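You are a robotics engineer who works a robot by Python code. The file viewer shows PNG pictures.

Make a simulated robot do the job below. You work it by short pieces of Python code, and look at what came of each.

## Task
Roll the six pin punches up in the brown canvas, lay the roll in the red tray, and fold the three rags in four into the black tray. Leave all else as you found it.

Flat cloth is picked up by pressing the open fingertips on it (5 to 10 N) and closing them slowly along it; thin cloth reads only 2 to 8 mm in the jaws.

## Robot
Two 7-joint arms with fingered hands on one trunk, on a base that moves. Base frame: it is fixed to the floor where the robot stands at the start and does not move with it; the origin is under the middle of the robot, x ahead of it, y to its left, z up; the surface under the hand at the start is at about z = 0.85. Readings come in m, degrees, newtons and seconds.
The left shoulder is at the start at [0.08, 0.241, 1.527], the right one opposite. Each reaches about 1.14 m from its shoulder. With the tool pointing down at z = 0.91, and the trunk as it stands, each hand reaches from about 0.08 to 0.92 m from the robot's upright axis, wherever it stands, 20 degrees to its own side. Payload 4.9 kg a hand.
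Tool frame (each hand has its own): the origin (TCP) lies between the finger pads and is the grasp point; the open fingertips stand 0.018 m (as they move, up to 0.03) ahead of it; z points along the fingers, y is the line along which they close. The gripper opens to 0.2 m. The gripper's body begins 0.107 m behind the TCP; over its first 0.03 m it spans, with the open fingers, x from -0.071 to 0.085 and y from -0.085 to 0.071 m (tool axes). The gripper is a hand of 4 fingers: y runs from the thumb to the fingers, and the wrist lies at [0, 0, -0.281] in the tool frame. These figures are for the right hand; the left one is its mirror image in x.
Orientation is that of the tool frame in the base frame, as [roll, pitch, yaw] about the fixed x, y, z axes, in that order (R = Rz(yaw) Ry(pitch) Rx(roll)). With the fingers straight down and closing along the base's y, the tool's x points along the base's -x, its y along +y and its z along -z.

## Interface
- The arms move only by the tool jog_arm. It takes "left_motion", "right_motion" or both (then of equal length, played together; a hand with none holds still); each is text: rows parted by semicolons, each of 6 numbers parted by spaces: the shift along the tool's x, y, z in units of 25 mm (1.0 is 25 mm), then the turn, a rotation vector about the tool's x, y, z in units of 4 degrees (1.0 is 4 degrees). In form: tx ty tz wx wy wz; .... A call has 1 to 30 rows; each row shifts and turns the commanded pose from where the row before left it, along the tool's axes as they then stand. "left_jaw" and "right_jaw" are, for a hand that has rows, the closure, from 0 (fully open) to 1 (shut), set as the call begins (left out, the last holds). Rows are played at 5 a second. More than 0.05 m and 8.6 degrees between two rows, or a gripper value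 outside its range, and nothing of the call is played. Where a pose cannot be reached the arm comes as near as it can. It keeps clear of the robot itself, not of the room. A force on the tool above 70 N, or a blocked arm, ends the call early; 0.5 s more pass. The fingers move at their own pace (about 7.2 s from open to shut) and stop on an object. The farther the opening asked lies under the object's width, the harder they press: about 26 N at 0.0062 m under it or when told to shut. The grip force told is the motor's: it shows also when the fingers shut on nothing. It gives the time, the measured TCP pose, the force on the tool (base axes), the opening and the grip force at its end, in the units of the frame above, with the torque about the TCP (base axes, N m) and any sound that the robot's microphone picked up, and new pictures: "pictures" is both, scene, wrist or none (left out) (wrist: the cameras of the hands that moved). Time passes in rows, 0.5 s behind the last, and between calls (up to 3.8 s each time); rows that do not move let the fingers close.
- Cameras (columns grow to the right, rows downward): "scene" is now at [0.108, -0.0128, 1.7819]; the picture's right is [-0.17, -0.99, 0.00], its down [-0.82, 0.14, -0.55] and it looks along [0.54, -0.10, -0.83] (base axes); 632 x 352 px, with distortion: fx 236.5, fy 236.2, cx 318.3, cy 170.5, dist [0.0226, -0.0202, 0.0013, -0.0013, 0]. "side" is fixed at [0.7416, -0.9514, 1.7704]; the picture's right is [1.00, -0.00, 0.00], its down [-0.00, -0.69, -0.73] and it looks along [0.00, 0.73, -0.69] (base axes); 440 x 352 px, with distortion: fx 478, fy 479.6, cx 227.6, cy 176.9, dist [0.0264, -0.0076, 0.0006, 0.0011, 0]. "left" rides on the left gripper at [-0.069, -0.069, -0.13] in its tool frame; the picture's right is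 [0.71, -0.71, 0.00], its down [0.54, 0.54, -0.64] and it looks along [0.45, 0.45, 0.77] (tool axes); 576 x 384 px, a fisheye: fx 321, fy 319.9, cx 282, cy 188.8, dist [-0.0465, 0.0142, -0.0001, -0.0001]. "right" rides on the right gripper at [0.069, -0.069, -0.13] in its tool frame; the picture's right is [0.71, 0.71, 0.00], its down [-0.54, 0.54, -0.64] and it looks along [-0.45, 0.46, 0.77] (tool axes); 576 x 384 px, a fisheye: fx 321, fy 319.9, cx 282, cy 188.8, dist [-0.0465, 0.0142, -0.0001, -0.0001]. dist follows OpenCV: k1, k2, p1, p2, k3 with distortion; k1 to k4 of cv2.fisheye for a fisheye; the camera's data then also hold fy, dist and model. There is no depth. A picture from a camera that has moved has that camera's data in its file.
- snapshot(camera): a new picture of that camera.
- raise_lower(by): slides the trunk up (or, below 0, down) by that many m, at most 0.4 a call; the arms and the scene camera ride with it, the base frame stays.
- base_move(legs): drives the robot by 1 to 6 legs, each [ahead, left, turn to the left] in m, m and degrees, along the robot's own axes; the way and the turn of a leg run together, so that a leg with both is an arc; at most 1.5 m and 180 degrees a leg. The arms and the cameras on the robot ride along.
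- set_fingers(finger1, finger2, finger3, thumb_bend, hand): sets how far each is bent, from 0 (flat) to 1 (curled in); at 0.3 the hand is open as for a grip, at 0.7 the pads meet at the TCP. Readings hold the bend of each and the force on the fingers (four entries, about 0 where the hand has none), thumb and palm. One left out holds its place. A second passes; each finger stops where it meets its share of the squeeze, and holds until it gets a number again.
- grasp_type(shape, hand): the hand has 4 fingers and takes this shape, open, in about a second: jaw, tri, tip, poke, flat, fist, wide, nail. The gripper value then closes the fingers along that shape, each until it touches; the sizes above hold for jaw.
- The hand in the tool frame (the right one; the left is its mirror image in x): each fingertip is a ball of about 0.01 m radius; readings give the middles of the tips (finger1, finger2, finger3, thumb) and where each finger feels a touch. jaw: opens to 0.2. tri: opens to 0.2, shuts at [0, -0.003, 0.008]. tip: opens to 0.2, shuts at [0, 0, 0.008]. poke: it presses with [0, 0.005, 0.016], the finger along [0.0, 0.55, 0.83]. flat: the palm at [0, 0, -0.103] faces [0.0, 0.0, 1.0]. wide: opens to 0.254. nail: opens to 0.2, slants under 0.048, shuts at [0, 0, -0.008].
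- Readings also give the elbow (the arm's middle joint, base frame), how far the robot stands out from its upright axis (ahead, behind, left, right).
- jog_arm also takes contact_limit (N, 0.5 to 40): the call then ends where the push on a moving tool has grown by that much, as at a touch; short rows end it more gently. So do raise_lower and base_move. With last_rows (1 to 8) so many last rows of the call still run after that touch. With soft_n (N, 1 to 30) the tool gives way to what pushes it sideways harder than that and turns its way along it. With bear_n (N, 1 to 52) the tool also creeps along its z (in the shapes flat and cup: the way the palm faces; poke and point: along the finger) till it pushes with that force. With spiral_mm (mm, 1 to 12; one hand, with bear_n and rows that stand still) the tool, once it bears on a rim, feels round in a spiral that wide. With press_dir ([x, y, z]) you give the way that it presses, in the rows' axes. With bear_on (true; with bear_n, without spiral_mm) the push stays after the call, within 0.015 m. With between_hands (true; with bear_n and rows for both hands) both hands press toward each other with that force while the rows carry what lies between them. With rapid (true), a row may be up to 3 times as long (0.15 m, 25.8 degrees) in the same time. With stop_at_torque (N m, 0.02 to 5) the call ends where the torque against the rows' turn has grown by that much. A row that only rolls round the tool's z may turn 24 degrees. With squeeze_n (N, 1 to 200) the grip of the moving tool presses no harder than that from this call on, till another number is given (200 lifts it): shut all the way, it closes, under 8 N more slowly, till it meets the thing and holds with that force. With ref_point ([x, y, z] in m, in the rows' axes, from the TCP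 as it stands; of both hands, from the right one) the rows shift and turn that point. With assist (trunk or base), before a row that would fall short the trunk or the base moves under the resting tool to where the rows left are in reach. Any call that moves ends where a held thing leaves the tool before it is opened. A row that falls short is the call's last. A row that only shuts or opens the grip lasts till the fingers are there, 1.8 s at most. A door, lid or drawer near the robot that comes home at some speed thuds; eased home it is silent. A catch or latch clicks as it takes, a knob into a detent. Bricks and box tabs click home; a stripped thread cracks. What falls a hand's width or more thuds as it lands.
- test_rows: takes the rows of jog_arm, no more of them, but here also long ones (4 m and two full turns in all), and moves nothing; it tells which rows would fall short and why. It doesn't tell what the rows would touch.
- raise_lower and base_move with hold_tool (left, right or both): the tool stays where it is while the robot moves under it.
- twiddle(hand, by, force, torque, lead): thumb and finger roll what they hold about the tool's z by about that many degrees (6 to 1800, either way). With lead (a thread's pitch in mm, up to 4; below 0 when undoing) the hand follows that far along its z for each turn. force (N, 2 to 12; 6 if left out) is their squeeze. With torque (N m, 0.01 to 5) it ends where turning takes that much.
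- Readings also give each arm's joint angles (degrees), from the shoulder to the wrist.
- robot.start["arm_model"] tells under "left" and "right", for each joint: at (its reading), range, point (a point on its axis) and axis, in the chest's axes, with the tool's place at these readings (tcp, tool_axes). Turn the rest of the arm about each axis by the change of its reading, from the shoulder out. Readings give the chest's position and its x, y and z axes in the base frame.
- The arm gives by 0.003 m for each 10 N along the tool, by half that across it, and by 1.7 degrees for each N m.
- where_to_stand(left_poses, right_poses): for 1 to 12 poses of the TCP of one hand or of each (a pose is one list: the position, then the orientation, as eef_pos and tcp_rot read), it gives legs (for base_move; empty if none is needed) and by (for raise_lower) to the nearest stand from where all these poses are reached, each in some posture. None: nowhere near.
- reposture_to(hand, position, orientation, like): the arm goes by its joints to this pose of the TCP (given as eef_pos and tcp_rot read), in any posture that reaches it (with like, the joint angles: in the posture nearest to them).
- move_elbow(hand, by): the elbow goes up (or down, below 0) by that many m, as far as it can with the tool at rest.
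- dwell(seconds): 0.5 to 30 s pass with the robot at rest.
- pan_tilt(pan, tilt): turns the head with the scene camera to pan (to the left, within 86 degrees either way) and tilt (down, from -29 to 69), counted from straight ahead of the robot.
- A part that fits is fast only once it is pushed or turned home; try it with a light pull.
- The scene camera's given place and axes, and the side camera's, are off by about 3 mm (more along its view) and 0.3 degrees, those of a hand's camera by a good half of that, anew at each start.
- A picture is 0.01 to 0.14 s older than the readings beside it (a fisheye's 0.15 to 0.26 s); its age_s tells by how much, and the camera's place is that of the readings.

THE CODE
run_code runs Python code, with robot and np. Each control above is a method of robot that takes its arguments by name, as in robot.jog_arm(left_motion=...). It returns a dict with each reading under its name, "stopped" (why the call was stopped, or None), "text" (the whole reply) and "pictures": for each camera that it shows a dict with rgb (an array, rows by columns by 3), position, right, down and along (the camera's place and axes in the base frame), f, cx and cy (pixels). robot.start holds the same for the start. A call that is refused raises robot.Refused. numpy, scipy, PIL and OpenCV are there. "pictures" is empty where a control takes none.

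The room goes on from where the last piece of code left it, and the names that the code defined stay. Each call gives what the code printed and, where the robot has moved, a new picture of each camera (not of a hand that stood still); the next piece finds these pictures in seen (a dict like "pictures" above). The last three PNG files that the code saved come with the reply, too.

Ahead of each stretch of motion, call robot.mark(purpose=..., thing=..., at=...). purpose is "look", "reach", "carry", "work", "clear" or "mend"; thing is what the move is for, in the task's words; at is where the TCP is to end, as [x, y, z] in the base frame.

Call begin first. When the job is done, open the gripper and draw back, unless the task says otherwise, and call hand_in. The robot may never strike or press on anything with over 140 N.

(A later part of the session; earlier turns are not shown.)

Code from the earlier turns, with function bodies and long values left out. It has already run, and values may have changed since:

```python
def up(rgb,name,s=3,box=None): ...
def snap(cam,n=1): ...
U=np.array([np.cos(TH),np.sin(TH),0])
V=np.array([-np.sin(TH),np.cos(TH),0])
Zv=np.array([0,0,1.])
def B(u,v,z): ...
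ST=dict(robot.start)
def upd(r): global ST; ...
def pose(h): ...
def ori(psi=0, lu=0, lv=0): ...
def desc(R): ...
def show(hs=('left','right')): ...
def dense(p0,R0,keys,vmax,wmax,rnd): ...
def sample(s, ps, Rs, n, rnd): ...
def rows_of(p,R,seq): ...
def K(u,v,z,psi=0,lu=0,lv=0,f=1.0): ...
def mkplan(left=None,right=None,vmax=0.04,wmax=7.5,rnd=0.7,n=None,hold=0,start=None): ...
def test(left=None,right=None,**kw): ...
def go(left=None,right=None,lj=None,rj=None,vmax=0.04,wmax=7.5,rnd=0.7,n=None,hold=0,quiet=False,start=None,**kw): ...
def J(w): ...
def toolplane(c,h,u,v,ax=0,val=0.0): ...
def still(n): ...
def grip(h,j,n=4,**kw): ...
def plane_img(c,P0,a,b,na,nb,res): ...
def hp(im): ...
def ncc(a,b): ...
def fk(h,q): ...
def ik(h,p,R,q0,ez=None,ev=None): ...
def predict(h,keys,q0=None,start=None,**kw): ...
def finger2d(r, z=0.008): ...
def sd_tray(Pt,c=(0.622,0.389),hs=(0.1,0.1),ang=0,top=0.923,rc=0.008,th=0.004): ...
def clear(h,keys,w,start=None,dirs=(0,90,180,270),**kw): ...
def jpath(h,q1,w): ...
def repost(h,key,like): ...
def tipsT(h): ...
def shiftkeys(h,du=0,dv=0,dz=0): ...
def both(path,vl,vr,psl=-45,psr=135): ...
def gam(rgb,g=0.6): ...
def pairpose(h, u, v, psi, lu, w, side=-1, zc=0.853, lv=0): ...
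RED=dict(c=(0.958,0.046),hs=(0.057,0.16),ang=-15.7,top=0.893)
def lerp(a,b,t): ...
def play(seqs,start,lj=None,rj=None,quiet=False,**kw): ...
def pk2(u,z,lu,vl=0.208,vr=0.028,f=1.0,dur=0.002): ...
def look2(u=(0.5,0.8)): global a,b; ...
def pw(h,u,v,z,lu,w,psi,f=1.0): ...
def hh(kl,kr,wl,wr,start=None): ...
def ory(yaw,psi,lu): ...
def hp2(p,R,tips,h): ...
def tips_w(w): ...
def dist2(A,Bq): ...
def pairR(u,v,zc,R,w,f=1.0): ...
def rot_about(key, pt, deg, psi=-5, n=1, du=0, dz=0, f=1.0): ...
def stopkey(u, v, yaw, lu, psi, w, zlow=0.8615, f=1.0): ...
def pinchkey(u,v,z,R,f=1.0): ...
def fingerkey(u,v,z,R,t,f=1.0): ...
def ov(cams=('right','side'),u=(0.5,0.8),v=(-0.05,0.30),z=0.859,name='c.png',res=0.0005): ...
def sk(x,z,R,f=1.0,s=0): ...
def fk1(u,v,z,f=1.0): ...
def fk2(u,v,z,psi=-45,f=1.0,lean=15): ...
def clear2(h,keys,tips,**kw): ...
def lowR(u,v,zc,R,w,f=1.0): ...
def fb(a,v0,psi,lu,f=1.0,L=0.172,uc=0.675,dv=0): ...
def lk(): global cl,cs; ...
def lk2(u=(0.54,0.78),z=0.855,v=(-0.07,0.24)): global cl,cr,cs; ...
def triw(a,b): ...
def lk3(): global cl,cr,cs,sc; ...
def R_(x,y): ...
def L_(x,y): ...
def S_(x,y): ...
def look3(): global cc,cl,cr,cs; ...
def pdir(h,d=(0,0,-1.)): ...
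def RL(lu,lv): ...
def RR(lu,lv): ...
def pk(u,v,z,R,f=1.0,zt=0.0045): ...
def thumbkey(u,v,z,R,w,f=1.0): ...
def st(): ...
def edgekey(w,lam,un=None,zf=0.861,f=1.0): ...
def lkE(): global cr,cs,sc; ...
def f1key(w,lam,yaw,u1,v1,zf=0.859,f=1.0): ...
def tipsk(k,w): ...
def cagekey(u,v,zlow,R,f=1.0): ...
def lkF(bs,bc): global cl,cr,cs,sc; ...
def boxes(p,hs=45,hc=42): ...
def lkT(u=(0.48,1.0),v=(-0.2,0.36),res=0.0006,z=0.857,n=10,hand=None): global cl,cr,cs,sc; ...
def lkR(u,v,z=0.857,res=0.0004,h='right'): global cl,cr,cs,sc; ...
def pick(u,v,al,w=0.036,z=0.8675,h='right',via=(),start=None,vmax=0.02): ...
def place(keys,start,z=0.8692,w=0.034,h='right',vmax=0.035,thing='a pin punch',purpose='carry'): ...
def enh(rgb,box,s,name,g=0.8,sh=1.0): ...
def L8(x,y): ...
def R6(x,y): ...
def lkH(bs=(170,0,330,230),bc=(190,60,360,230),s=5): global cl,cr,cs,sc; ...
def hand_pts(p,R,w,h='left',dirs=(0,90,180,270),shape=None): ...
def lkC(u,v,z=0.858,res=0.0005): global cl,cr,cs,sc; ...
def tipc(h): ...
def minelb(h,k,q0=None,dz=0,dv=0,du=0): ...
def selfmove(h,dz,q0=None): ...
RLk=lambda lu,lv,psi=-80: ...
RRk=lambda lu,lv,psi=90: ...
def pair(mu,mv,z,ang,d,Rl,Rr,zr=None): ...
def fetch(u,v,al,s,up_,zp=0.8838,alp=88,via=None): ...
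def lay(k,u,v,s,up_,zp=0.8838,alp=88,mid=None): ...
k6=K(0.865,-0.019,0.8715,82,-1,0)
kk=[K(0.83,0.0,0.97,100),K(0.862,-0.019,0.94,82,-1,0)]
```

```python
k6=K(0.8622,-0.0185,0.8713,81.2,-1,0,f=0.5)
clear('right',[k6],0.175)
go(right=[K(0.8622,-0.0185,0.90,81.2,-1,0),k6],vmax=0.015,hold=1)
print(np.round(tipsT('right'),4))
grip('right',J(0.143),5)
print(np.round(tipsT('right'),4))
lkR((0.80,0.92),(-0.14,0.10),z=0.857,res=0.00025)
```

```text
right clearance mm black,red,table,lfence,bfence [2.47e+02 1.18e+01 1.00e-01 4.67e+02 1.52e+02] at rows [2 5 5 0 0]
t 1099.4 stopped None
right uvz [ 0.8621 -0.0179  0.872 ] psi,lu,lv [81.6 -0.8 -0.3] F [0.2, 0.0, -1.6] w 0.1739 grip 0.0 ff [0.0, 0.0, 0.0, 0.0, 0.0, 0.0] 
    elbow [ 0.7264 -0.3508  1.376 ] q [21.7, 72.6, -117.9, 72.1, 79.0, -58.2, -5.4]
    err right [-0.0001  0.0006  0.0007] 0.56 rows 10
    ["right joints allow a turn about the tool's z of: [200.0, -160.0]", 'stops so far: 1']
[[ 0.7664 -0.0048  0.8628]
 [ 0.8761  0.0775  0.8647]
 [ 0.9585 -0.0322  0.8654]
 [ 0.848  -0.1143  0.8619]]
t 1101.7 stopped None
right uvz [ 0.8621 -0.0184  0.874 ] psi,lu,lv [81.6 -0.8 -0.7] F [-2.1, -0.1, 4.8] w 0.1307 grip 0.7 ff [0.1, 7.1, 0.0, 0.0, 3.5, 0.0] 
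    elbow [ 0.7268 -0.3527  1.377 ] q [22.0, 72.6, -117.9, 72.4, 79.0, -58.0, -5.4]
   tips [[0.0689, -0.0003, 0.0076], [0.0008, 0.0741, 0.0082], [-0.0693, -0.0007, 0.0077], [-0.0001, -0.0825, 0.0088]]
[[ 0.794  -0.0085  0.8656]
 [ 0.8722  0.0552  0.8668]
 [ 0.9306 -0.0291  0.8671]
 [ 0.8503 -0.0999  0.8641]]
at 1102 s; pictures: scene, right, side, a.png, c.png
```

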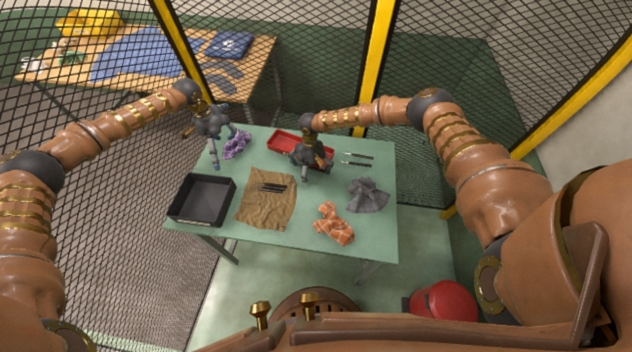

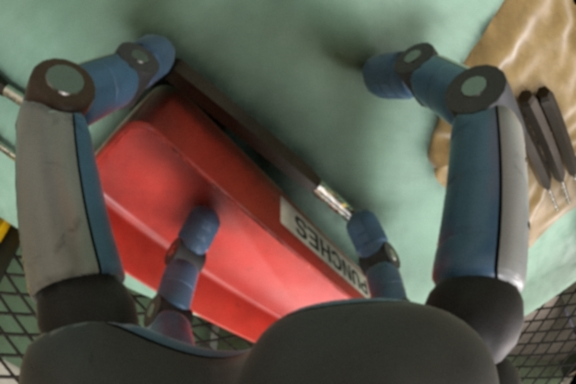

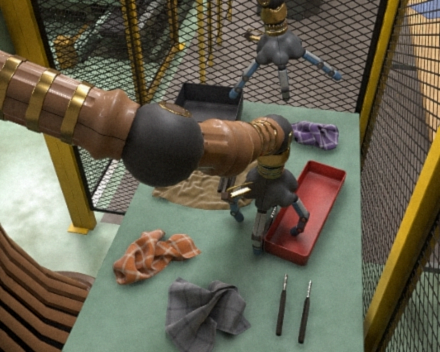

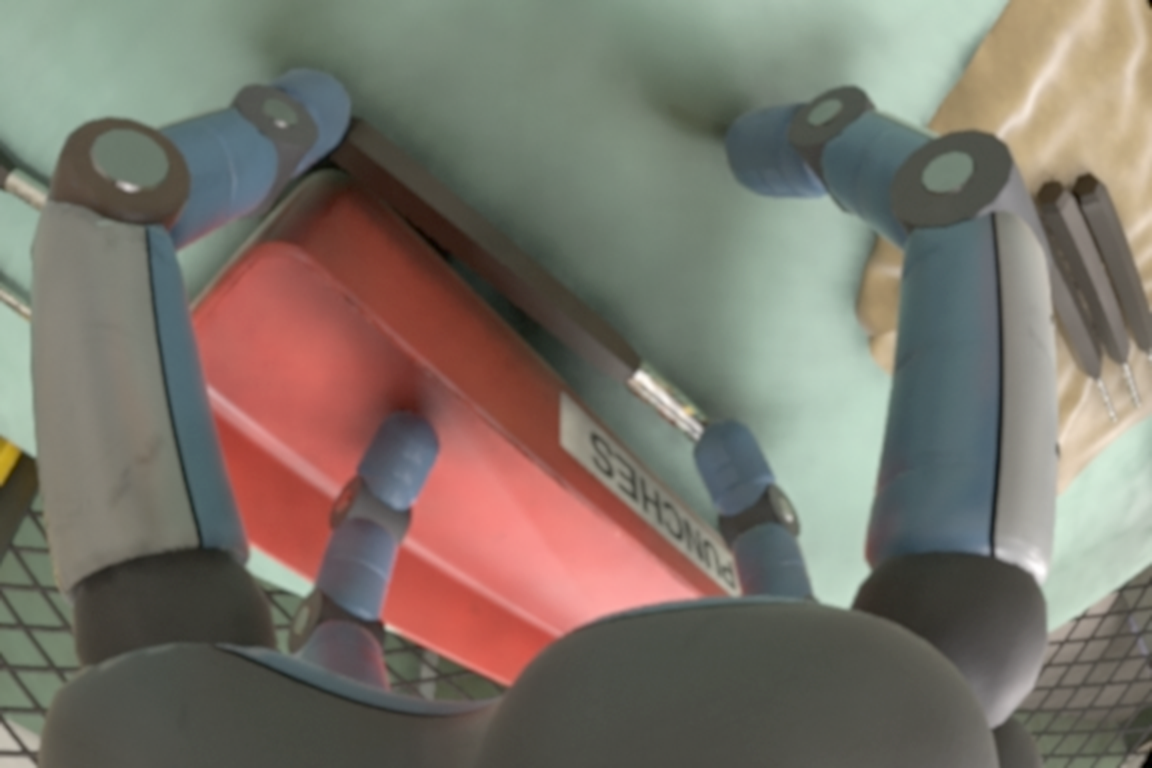

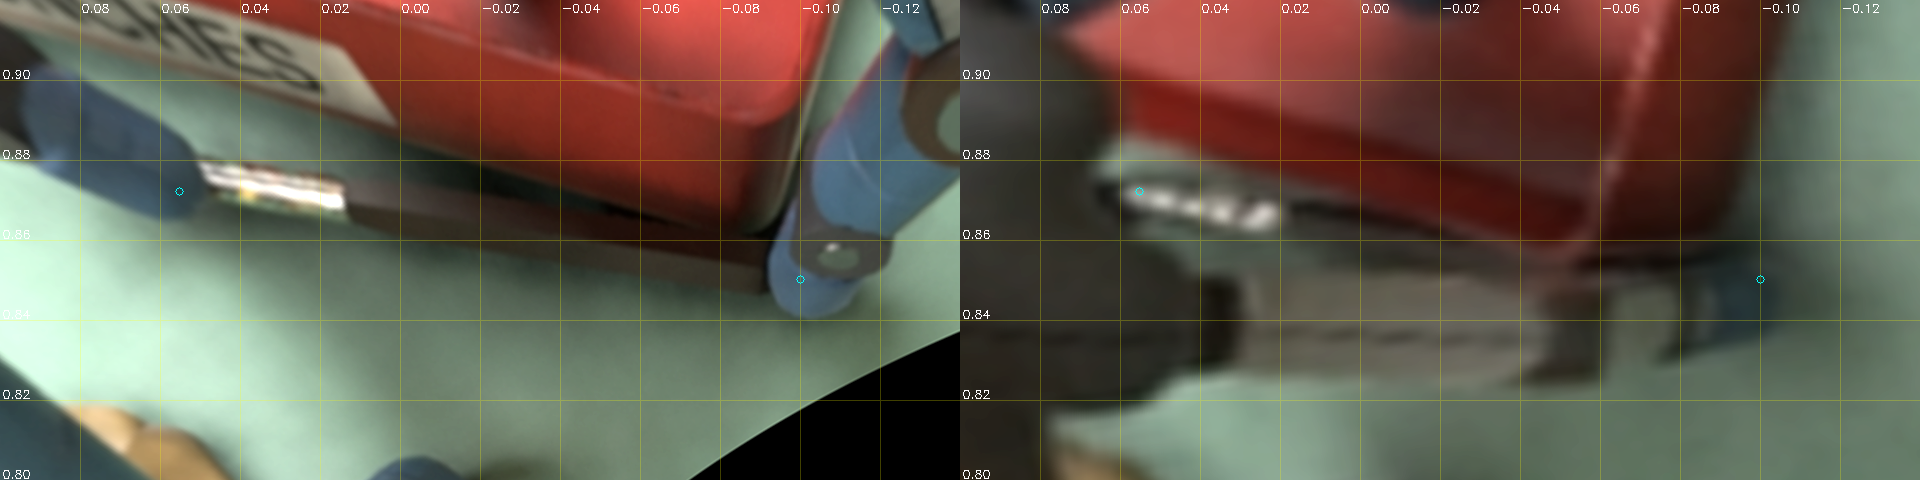

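```python
robot.mark(purpose='mend',thing='a pin punch',at=[float(x) for x in k6[0]])
grip('right',J(0.168),4)
k6b=K(0.8635,-0.0185,0.8683,81.2,-0.6,1.0)
go(right=[k6b],start={'right':k6[:2]},vmax=0.004,hold=1)
print(np.round(tipsT('right'),4))
grip('right',J(0.144),5)
print(np.round(tipsT('right'),4))
lkR((0.80,0.92),(-0.14,0.10),z=0.857,res=0.00025)
```

```text
t 1104.8 stopped None
right uvz [ 0.8621 -0.0186  0.8744] psi,lu,lv [81.6 -0.7 -0.6] F [0.3, 1.1, -0.4] w 0.167 grip 0.0 ff [0.0, 0.0, 0.0, 0.0, 0.1, 0.0] 
    elbow [ 0.727  -0.3537  1.378 ] q [22.1, 72.7, -117.8, 72.7, 78.9, -58.1, -5.3]
   tips [[0.0934, -0.0003, 0.0078], [-0.0004, 0.0941, 0.0077], [-0.0931, -0.0004, 0.0089], [0.0002, -0.0946, 0.0089]]
t 1105.9 stopped None
right uvz [ 0.8632 -0.0174  0.8706] psi,lu,lv [81.4 -1.1  0.8] F [-4.2, 0.9, 5.4] w 0.1676 grip 0.0 ff [0.1, 0.0, 5.3, 0.0, 0.0, 0.0] 
    elbow [ 0.7263 -0.3447  1.375 ] q [20.8, 72.4, -117.9, 71.1, 78.8, -58.9, -5.0]
    err right [-0.0003  0.0011  0.0023] 0.58 rows 4
    ["right joints allow a turn about the tool's z of: [200.0, -160.0]", 'stops so far: 1']
[[ 0.771  -0.0039  0.8608]
 [ 0.8779  0.0754  0.8619]
 [ 0.9565 -0.0319  0.8651]
 [ 0.849  -0.1111  0.8627]]
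t 1108.0 stopped stopped in row 5 (right hand): the held thing left the tool; the commanded pose is now the measured one
right uvz [ 0.8635 -0.0167  0.8711] psi,lu,lv [81.5 -1.   0.8] F [1.6, 0.4, 1.2] w 0.1459 grip 0.0 ff [0.9, 0.0, 0.1, 0.1, 0.0, 0.0] 
    elbow [ 0.7263 -0.3447  1.376 ] q [20.8, 72.5, -117.8, 71.3, 78.7, -59.1, -5.0]
   tips [[0.0816, 0.0003, 0.0075], [-0.0009, 0.0809, 0.0094], [-0.0942, -0.0002, 0.0079], [-0.0005, -0.0813, 0.0085]]
[[ 0.783  -0.0044  0.862 ]
 [ 0.8765  0.0631  0.8609]
 [ 0.9568 -0.0309  0.865 ]
 [ 0.8521 -0.0973  0.8635]]
at 1108 s; pictures: scene, right, side, a.png, c.png
```

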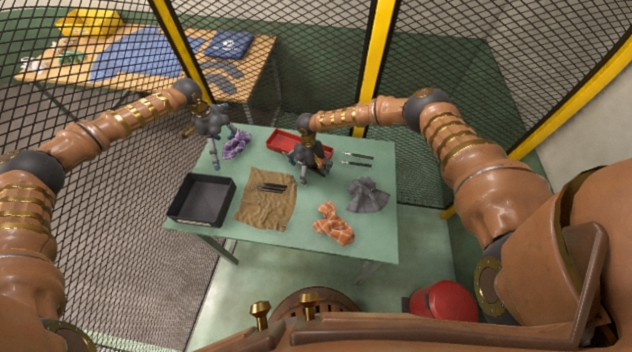

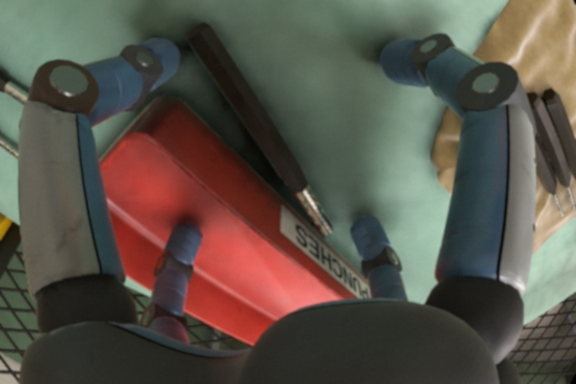

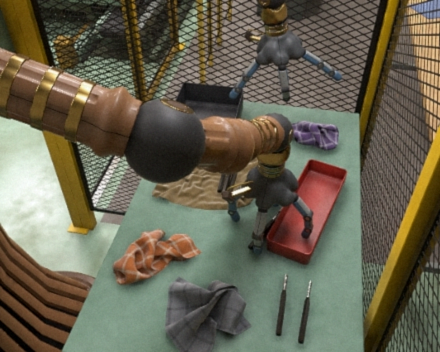

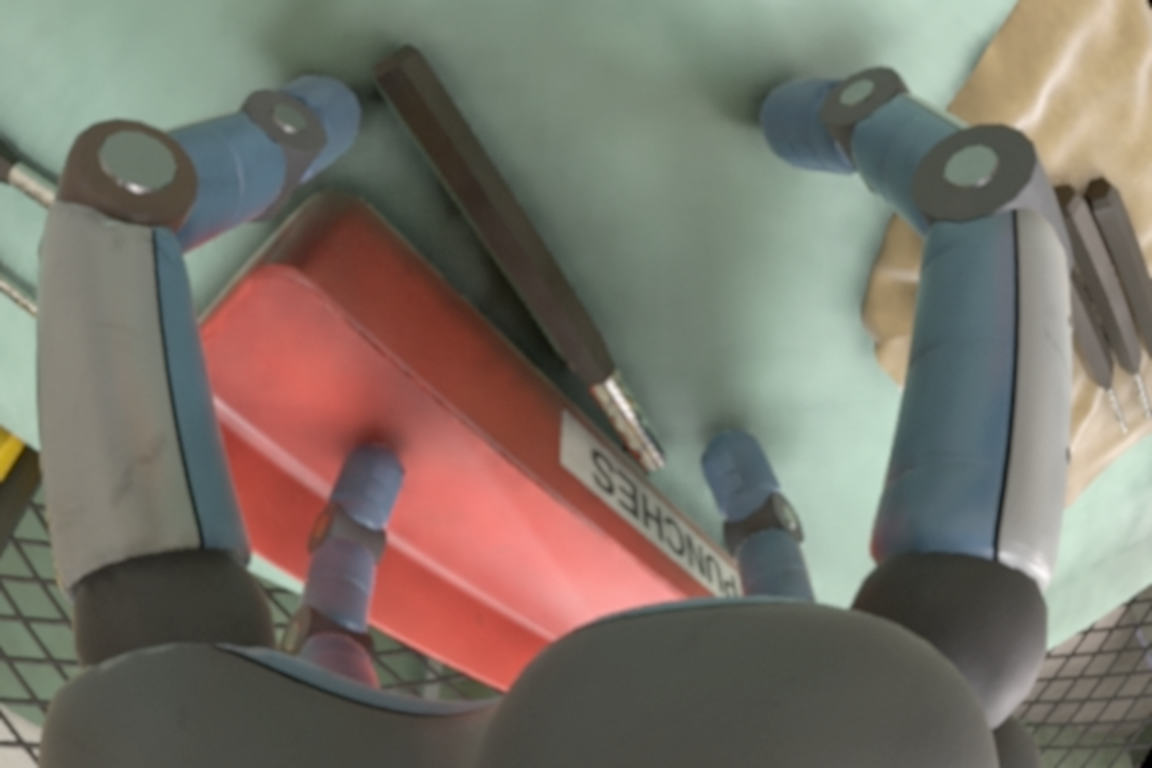

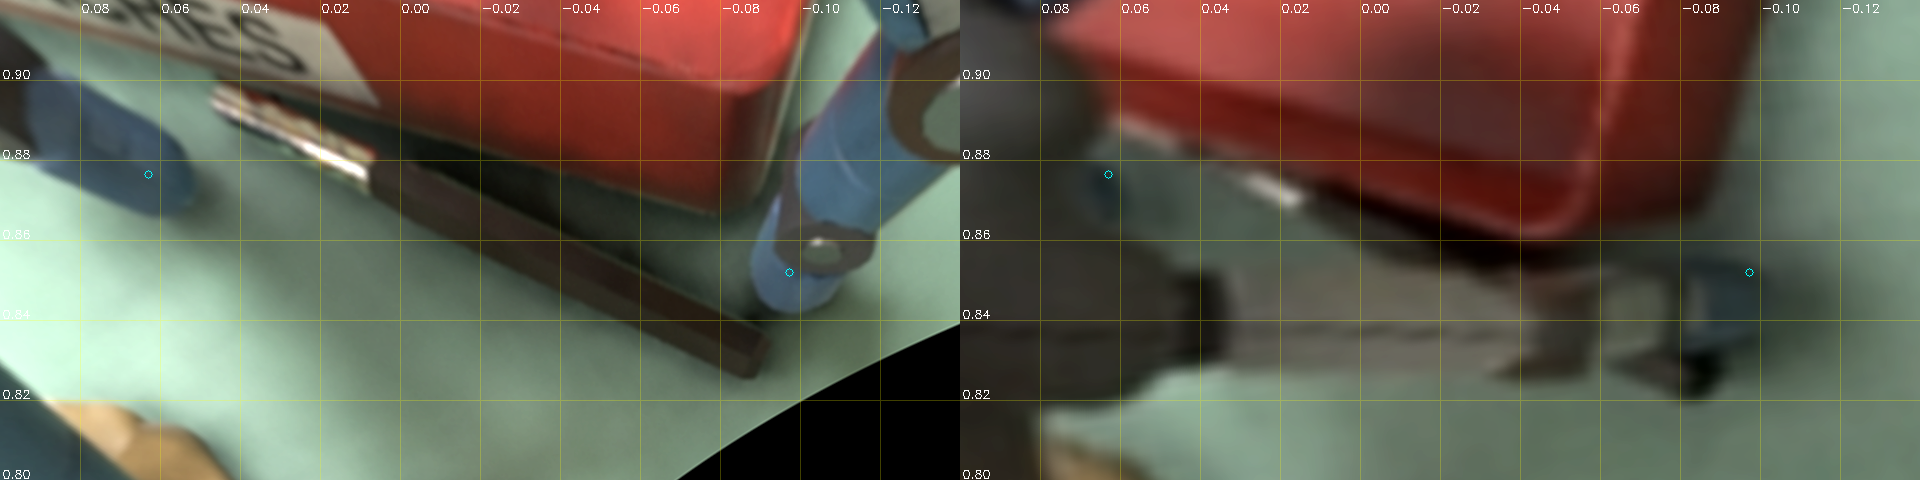

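```python
robot.mark(purpose='mend',thing='a pin punch',at=[float(x) for x in B(0.824,0.014,0.872)])
r=upd(robot.set_fingers(finger1=0.1,hand='right'));print(np.round(tipsT('right'),4))
p,R=pose('right');th=np.array(tipsT('right')[3])
def mv(du,dv,dz=0): return (p+U*du+V*dv+Zv*dz,R,1.0)
go(right=[mv(0.8545-th[0],-0.080-th[1],0.0005),mv(0.814-th[0],-0.068-th[1],0.0005)],vmax=0.006,hold=1)
print(np.round(tipsT('right'),4))
lkR((0.76,0.92),(-0.14,0.10),z=0.857,res=0.00025)
```

```text
[[ 0.7367  0.0022  0.8728]
 [ 0.8761  0.0629  0.8614]
 [ 0.945  -0.029   0.8655]
 [ 0.8507 -0.098   0.8646]]
t 1112.2 stopped None
right uvz [0.8267 0.013  0.8718] psi,lu,lv [81.5 -1.1  0.8] F [-0.1, 0.4, -0.2] w 0.1472 grip 0.1 ff [0.1, 0.0, 0.1, 0.0, 0.1, 0.1] 
    elbow [ 0.7241 -0.3268  1.375 ] q [18.4, 72.4, -118.0, 74.4, 76.8, -59.6, 1.0]
    err right [ 0.0004 -0.0001 -0.0003] 0.0 rows 13
    ["right joints allow a turn about the tool's z of: [200.0, -170.0]", 'stops so far: 1']
[[ 6.892e-01  3.400e-02  8.778e-01]
 [ 8.397e-01  9.280e-02  8.616e-01]
 [ 9.086e-01  9.000e-04  8.657e-01]
 [ 8.144e-01 -6.810e-02  8.648e-01]]
at 1112 s; pictures: scene, right, side, a.png, c.png
```

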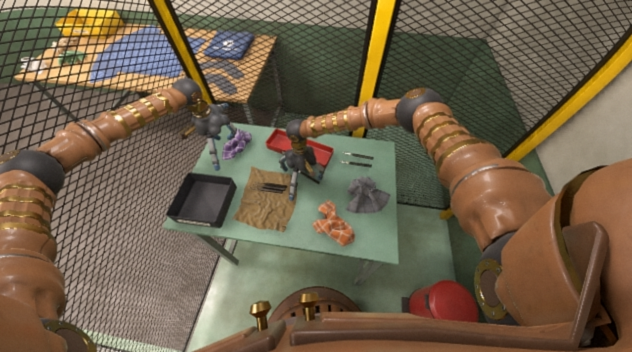

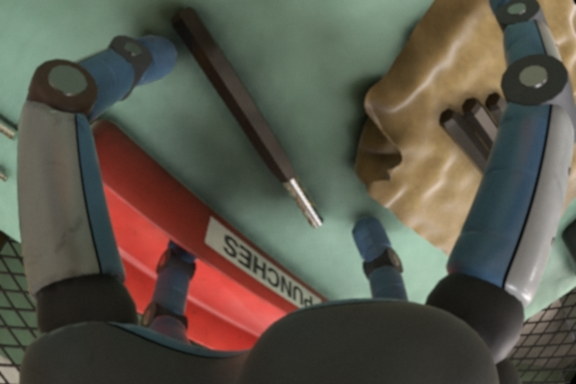

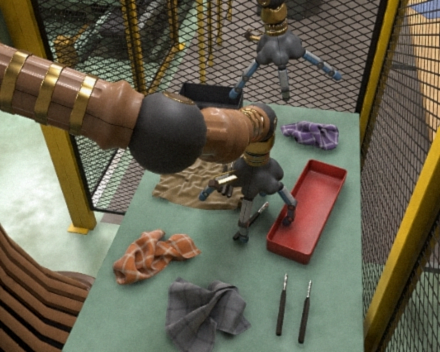

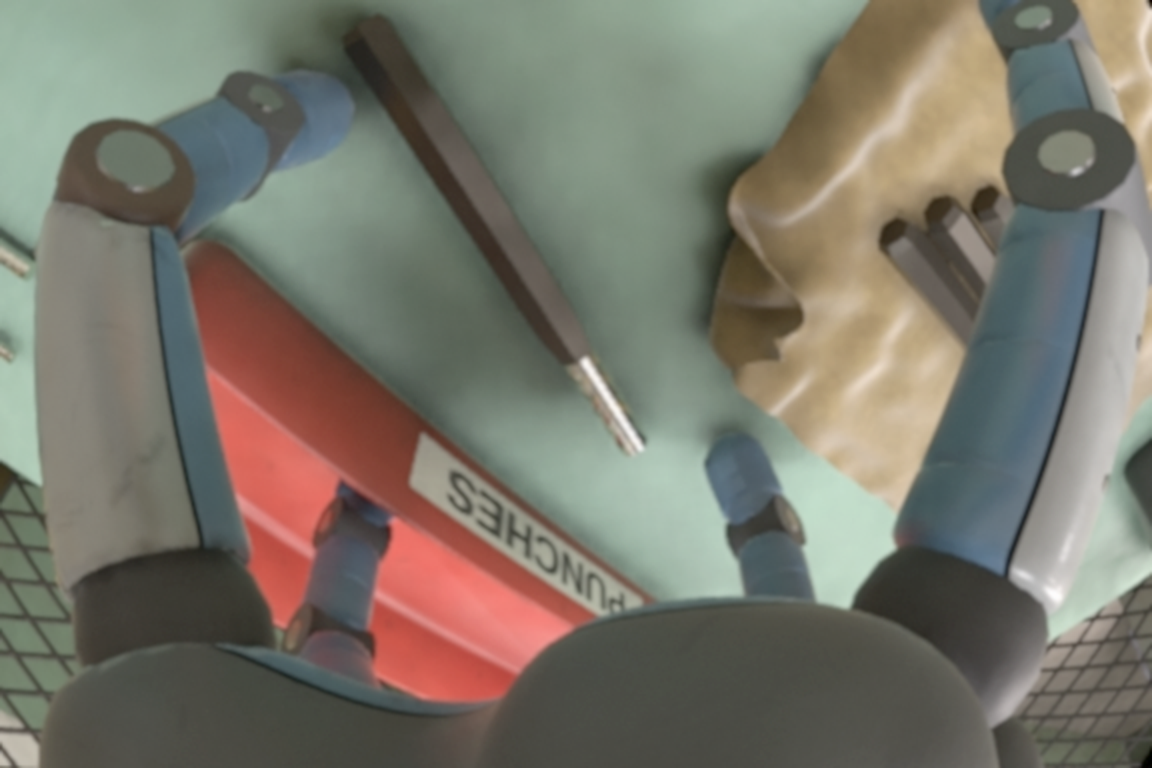

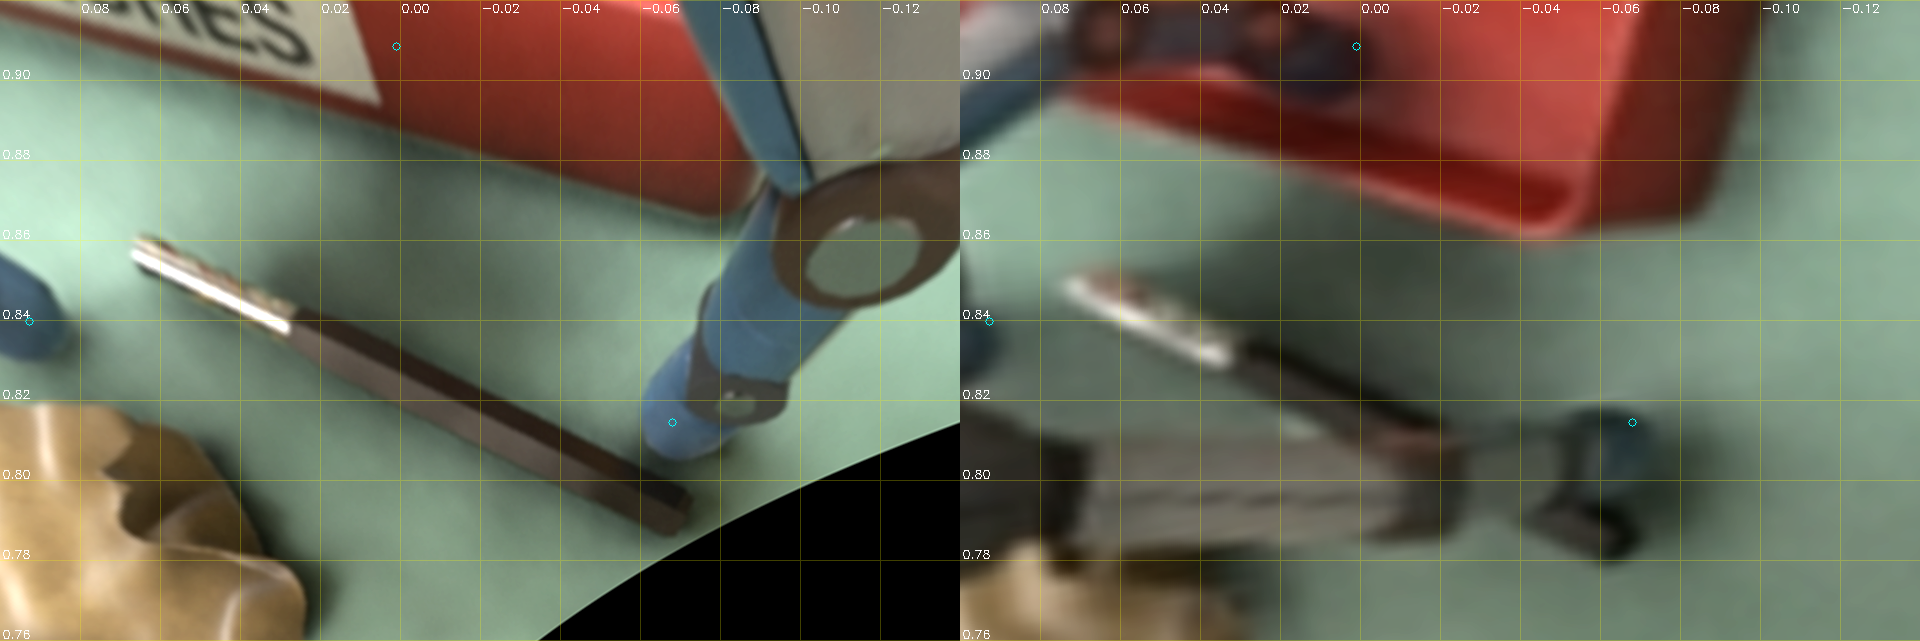

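```python
print(RED)
p,R=pose('right')
robot.mark(purpose='reach',thing='a pin punch',at=[float(x) for x in B(0.8125,-0.025,0.868)])
go(right=[(p+Zv*0.05+U*0.003,R,1.0)],vmax=0.02,quiet=True)
go(right=[K(0.8125,-0.025,0.915,109.5)],rj=J(0.034),vmax=0.005,wmax=2,hold=4,quiet=True)
print(ST['right_gripper_width'])
if ST['right_gripper_width']>0.045: grip('right',J(0.034),3)
k=pick(0.8125,-0.025,64.5,w=0.034)
grip('right',1.0,5)
assert 0.015<ST['right_gripper_width']<0.03
cr=snap('right',3);up(gam(cr['rgb'],0.7),'a.png',2)
```

```text
{'c': (0.958, 0.046), 'hs': (0.057, 0.16), 'ang': -15.7, 'top': 0.893}
0.033
t 1119.2 stopped None
right uvz [ 0.8133 -0.025   0.8696] psi,lu,lv [ 1.092e+02 -3.000e-01  1.000e-01] F [0.6, -0.7, 1.5] w 0.0337 grip 0.1 ff [0.5, 1.4, 0.3, 0.1, 2.8, 0.0] 
    elbow [ 0.7296 -0.3624  1.386 ] q [22.9, 74.2, -121.7, 80.4, 76.7, -56.9, -25.1]
    err right [0.0008 0.     0.0021] 0.41 rows 7
    ["right joints allow a turn about the tool's z of: [230.0, -140.0]", 'stops so far: 1']
  tips [[0.787, -0.034, 0.8616], [0.8047, -0.0008, 0.8616], [0.8385, -0.0159, 0.8616], [0.8223, -0.0498, 0.8618]]
t 1121.6 stopped None
right uvz [ 0.8131 -0.0252  0.8683] psi,lu,lv [ 1.093e+02 -1.000e-01 -0.000e+00] F [0.2, -0.8, 3.1] w 0.0231 grip 25.7 ff [26.8, 23.2, 23.5, 0.0, 20.7, 0.1] 
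    elbow [ 0.7296 -0.3624  1.385 ] q [23.0, 74.1, -121.7, 80.4, 76.8, -56.8, -25.4]
   tips [[0.0141, 0.004, 0.0043], [0.0025, 0.014, 0.0042], [-0.0118, -0.0054, 0.004], [-0.0001, -0.0151, 0.0052]]
at 1122 s; pictures: scene, right, side, a.png
```

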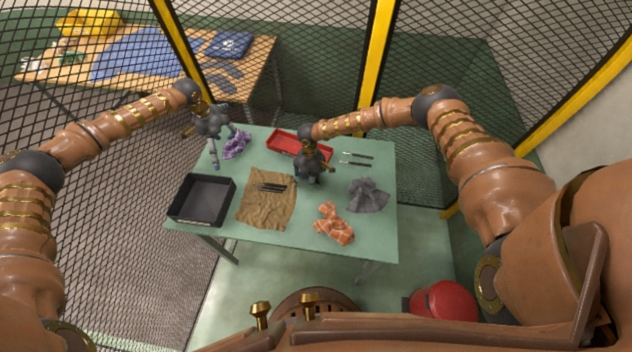

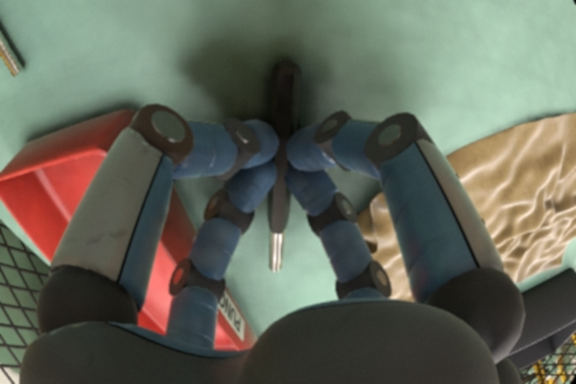

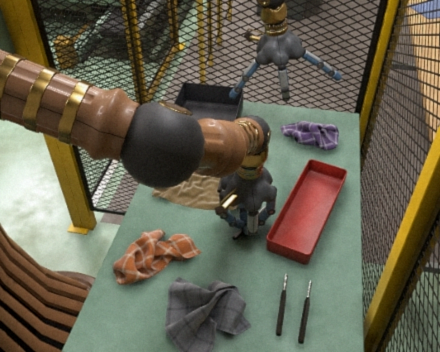

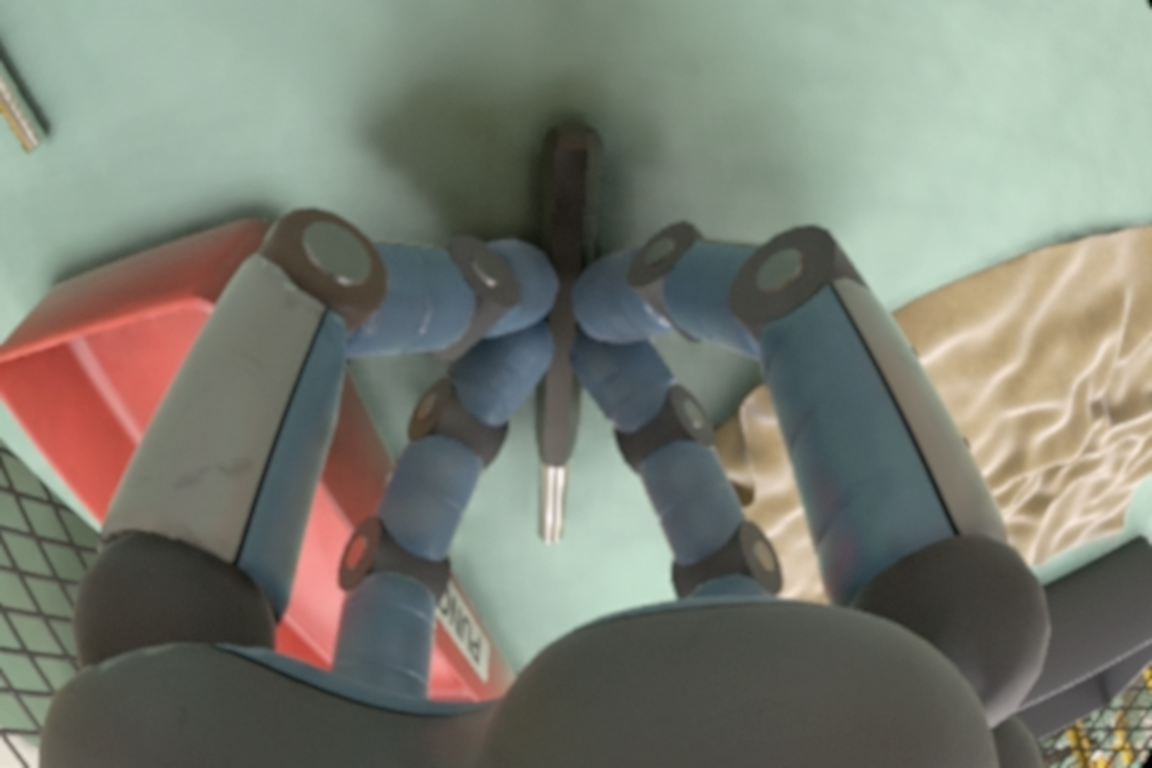

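```python
VH=0.062
lay(k,0.8125,-0.025,0.050,0.7125,zp=0.8842,alp=92)
lkR((0.66,0.82),(0.02,0.28),z=0.858,res=0.0003)
```

```text
t 1124.2 stopped None
right uvz [0.7136 0.1123 0.8843] psi,lu,lv [ 1.365e+02 -1.000e-01 -1.000e-01] F [0.6, 2.4, -1.6] w 0.0228 grip 25.9 ff [25.1, 23.8, 24.3, 0.0, 20.4, 0.0] 
    elbow [ 0.7134 -0.2454  1.386 ] q [7.2, 73.9, -118.8, 79.3, 76.9, -59.3, -38.6]
    err right [0.0011 0.0003 0.0001] 0.54 rows 11
    ["right joints allow a turn about the tool's z of: [240.0, -130.0]", 'stops so far: 1']
t 1125.6 stopped None
right uvz [0.7136 0.1125 0.8842] psi,lu,lv [ 1.368e+02 -1.000e-01 -0.000e+00] F [0.5, -0.1, -1.1] w 0.0343 grip 0.0 ff [0.0, 0.0, 0.1, 0.1, 0.0, 0.1] 
    elbow [ 0.7134 -0.2454  1.385 ] q [7.1, 73.9, -118.8, 79.1, 77.1, -59.4, -39.0]
   tips [[0.0261, -0.0001, 0.0081], [0.0, 0.0269, 0.008], [-0.0259, -0.0002, 0.0076], [-0.0004, -0.0258, 0.0083]]
at 1126 s; pictures: scene, right, side, a.png, c.png
```

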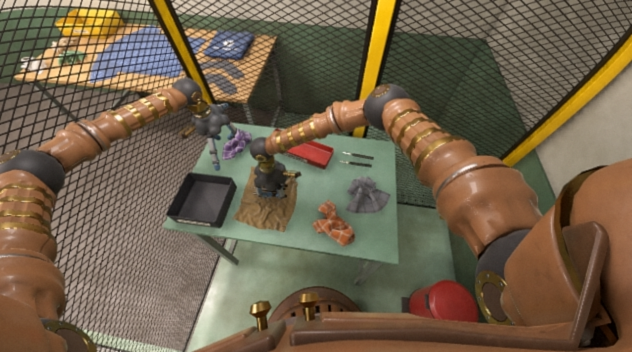

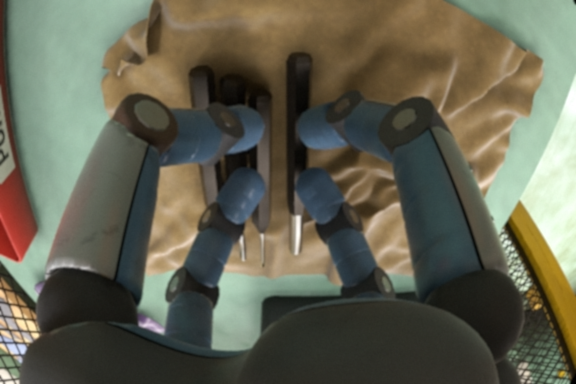

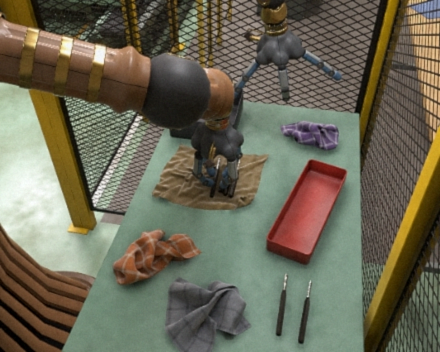

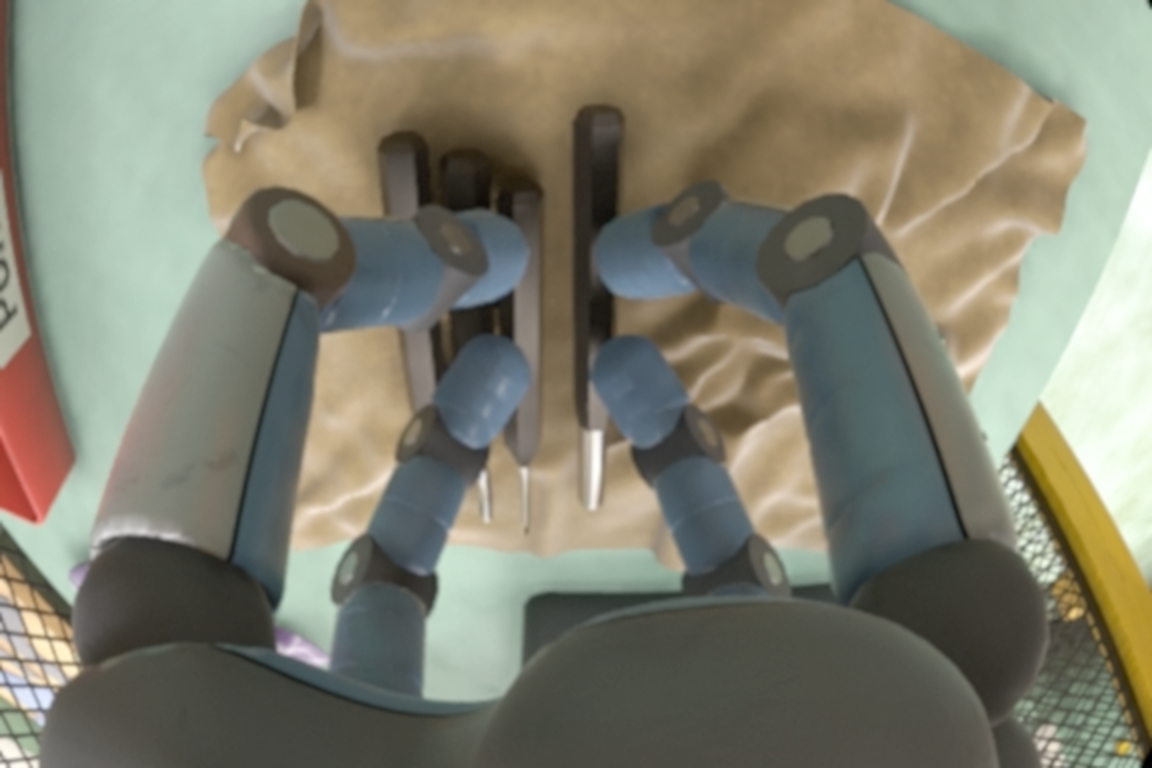

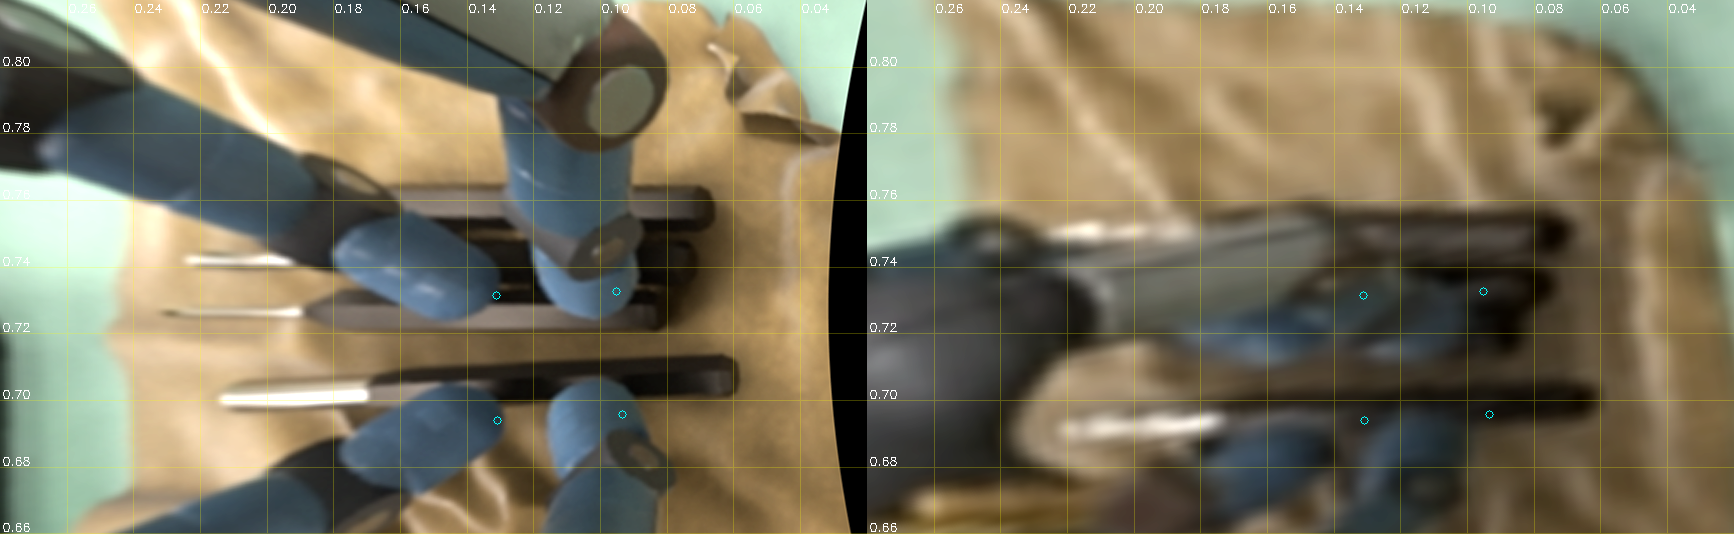

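```python
RED['c']=(0.961,0.052)
kk=[K(0.713,0.109,0.915,136),K(0.80,-0.08,0.95,135),K(0.922,-0.255,0.935,134)]
clear('right',kk,0.034);predict('right',kk)
robot.mark(purpose='reach',thing='a pin punch',at=[float(x) for x in B(0.922,-0.245,0.868)])
go(right=kk,vmax=0.04,hold=2)
lkR((0.88,1.02),(-0.34,-0.12),z=0.857,res=0.00025)
```

```text
right clearance mm black,red,table,lfence,bfence [121.8  41.7  26.2 394.  146.6] at rows [ 0  8  0  0 13]
right pred elbow v range -0.5248 -0.2462 end [ 0.7143 -0.5248  1.4528] q [  45.   83. -124.   83.   87.  -55.  -75.] maxerr 0.0
t 1129.7 stopped None
right uvz [ 0.9215 -0.2552  0.9345] psi,lu,lv [ 1.34e+02 -1.00e-01 -1.00e-01] F [0.7, -0.1, -1.2] w 0.0343 grip 0.0 ff [0.0, 0.1, 0.0, 0.0, 0.0, 0.0] 
    elbow [ 0.7133 -0.53    1.458 ] q [44.9, 83.7, -124.7, 84.4, 86.0, -54.7, -73.2]
    err right [-0.0005 -0.0002 -0.0005] 0.1 rows 16
    ["right joints allow a turn about the tool's z of: [250.0, -90.0]", 'stops so far: 1']
at 1130 s; pictures: scene, right, side, a.png, c.png
```

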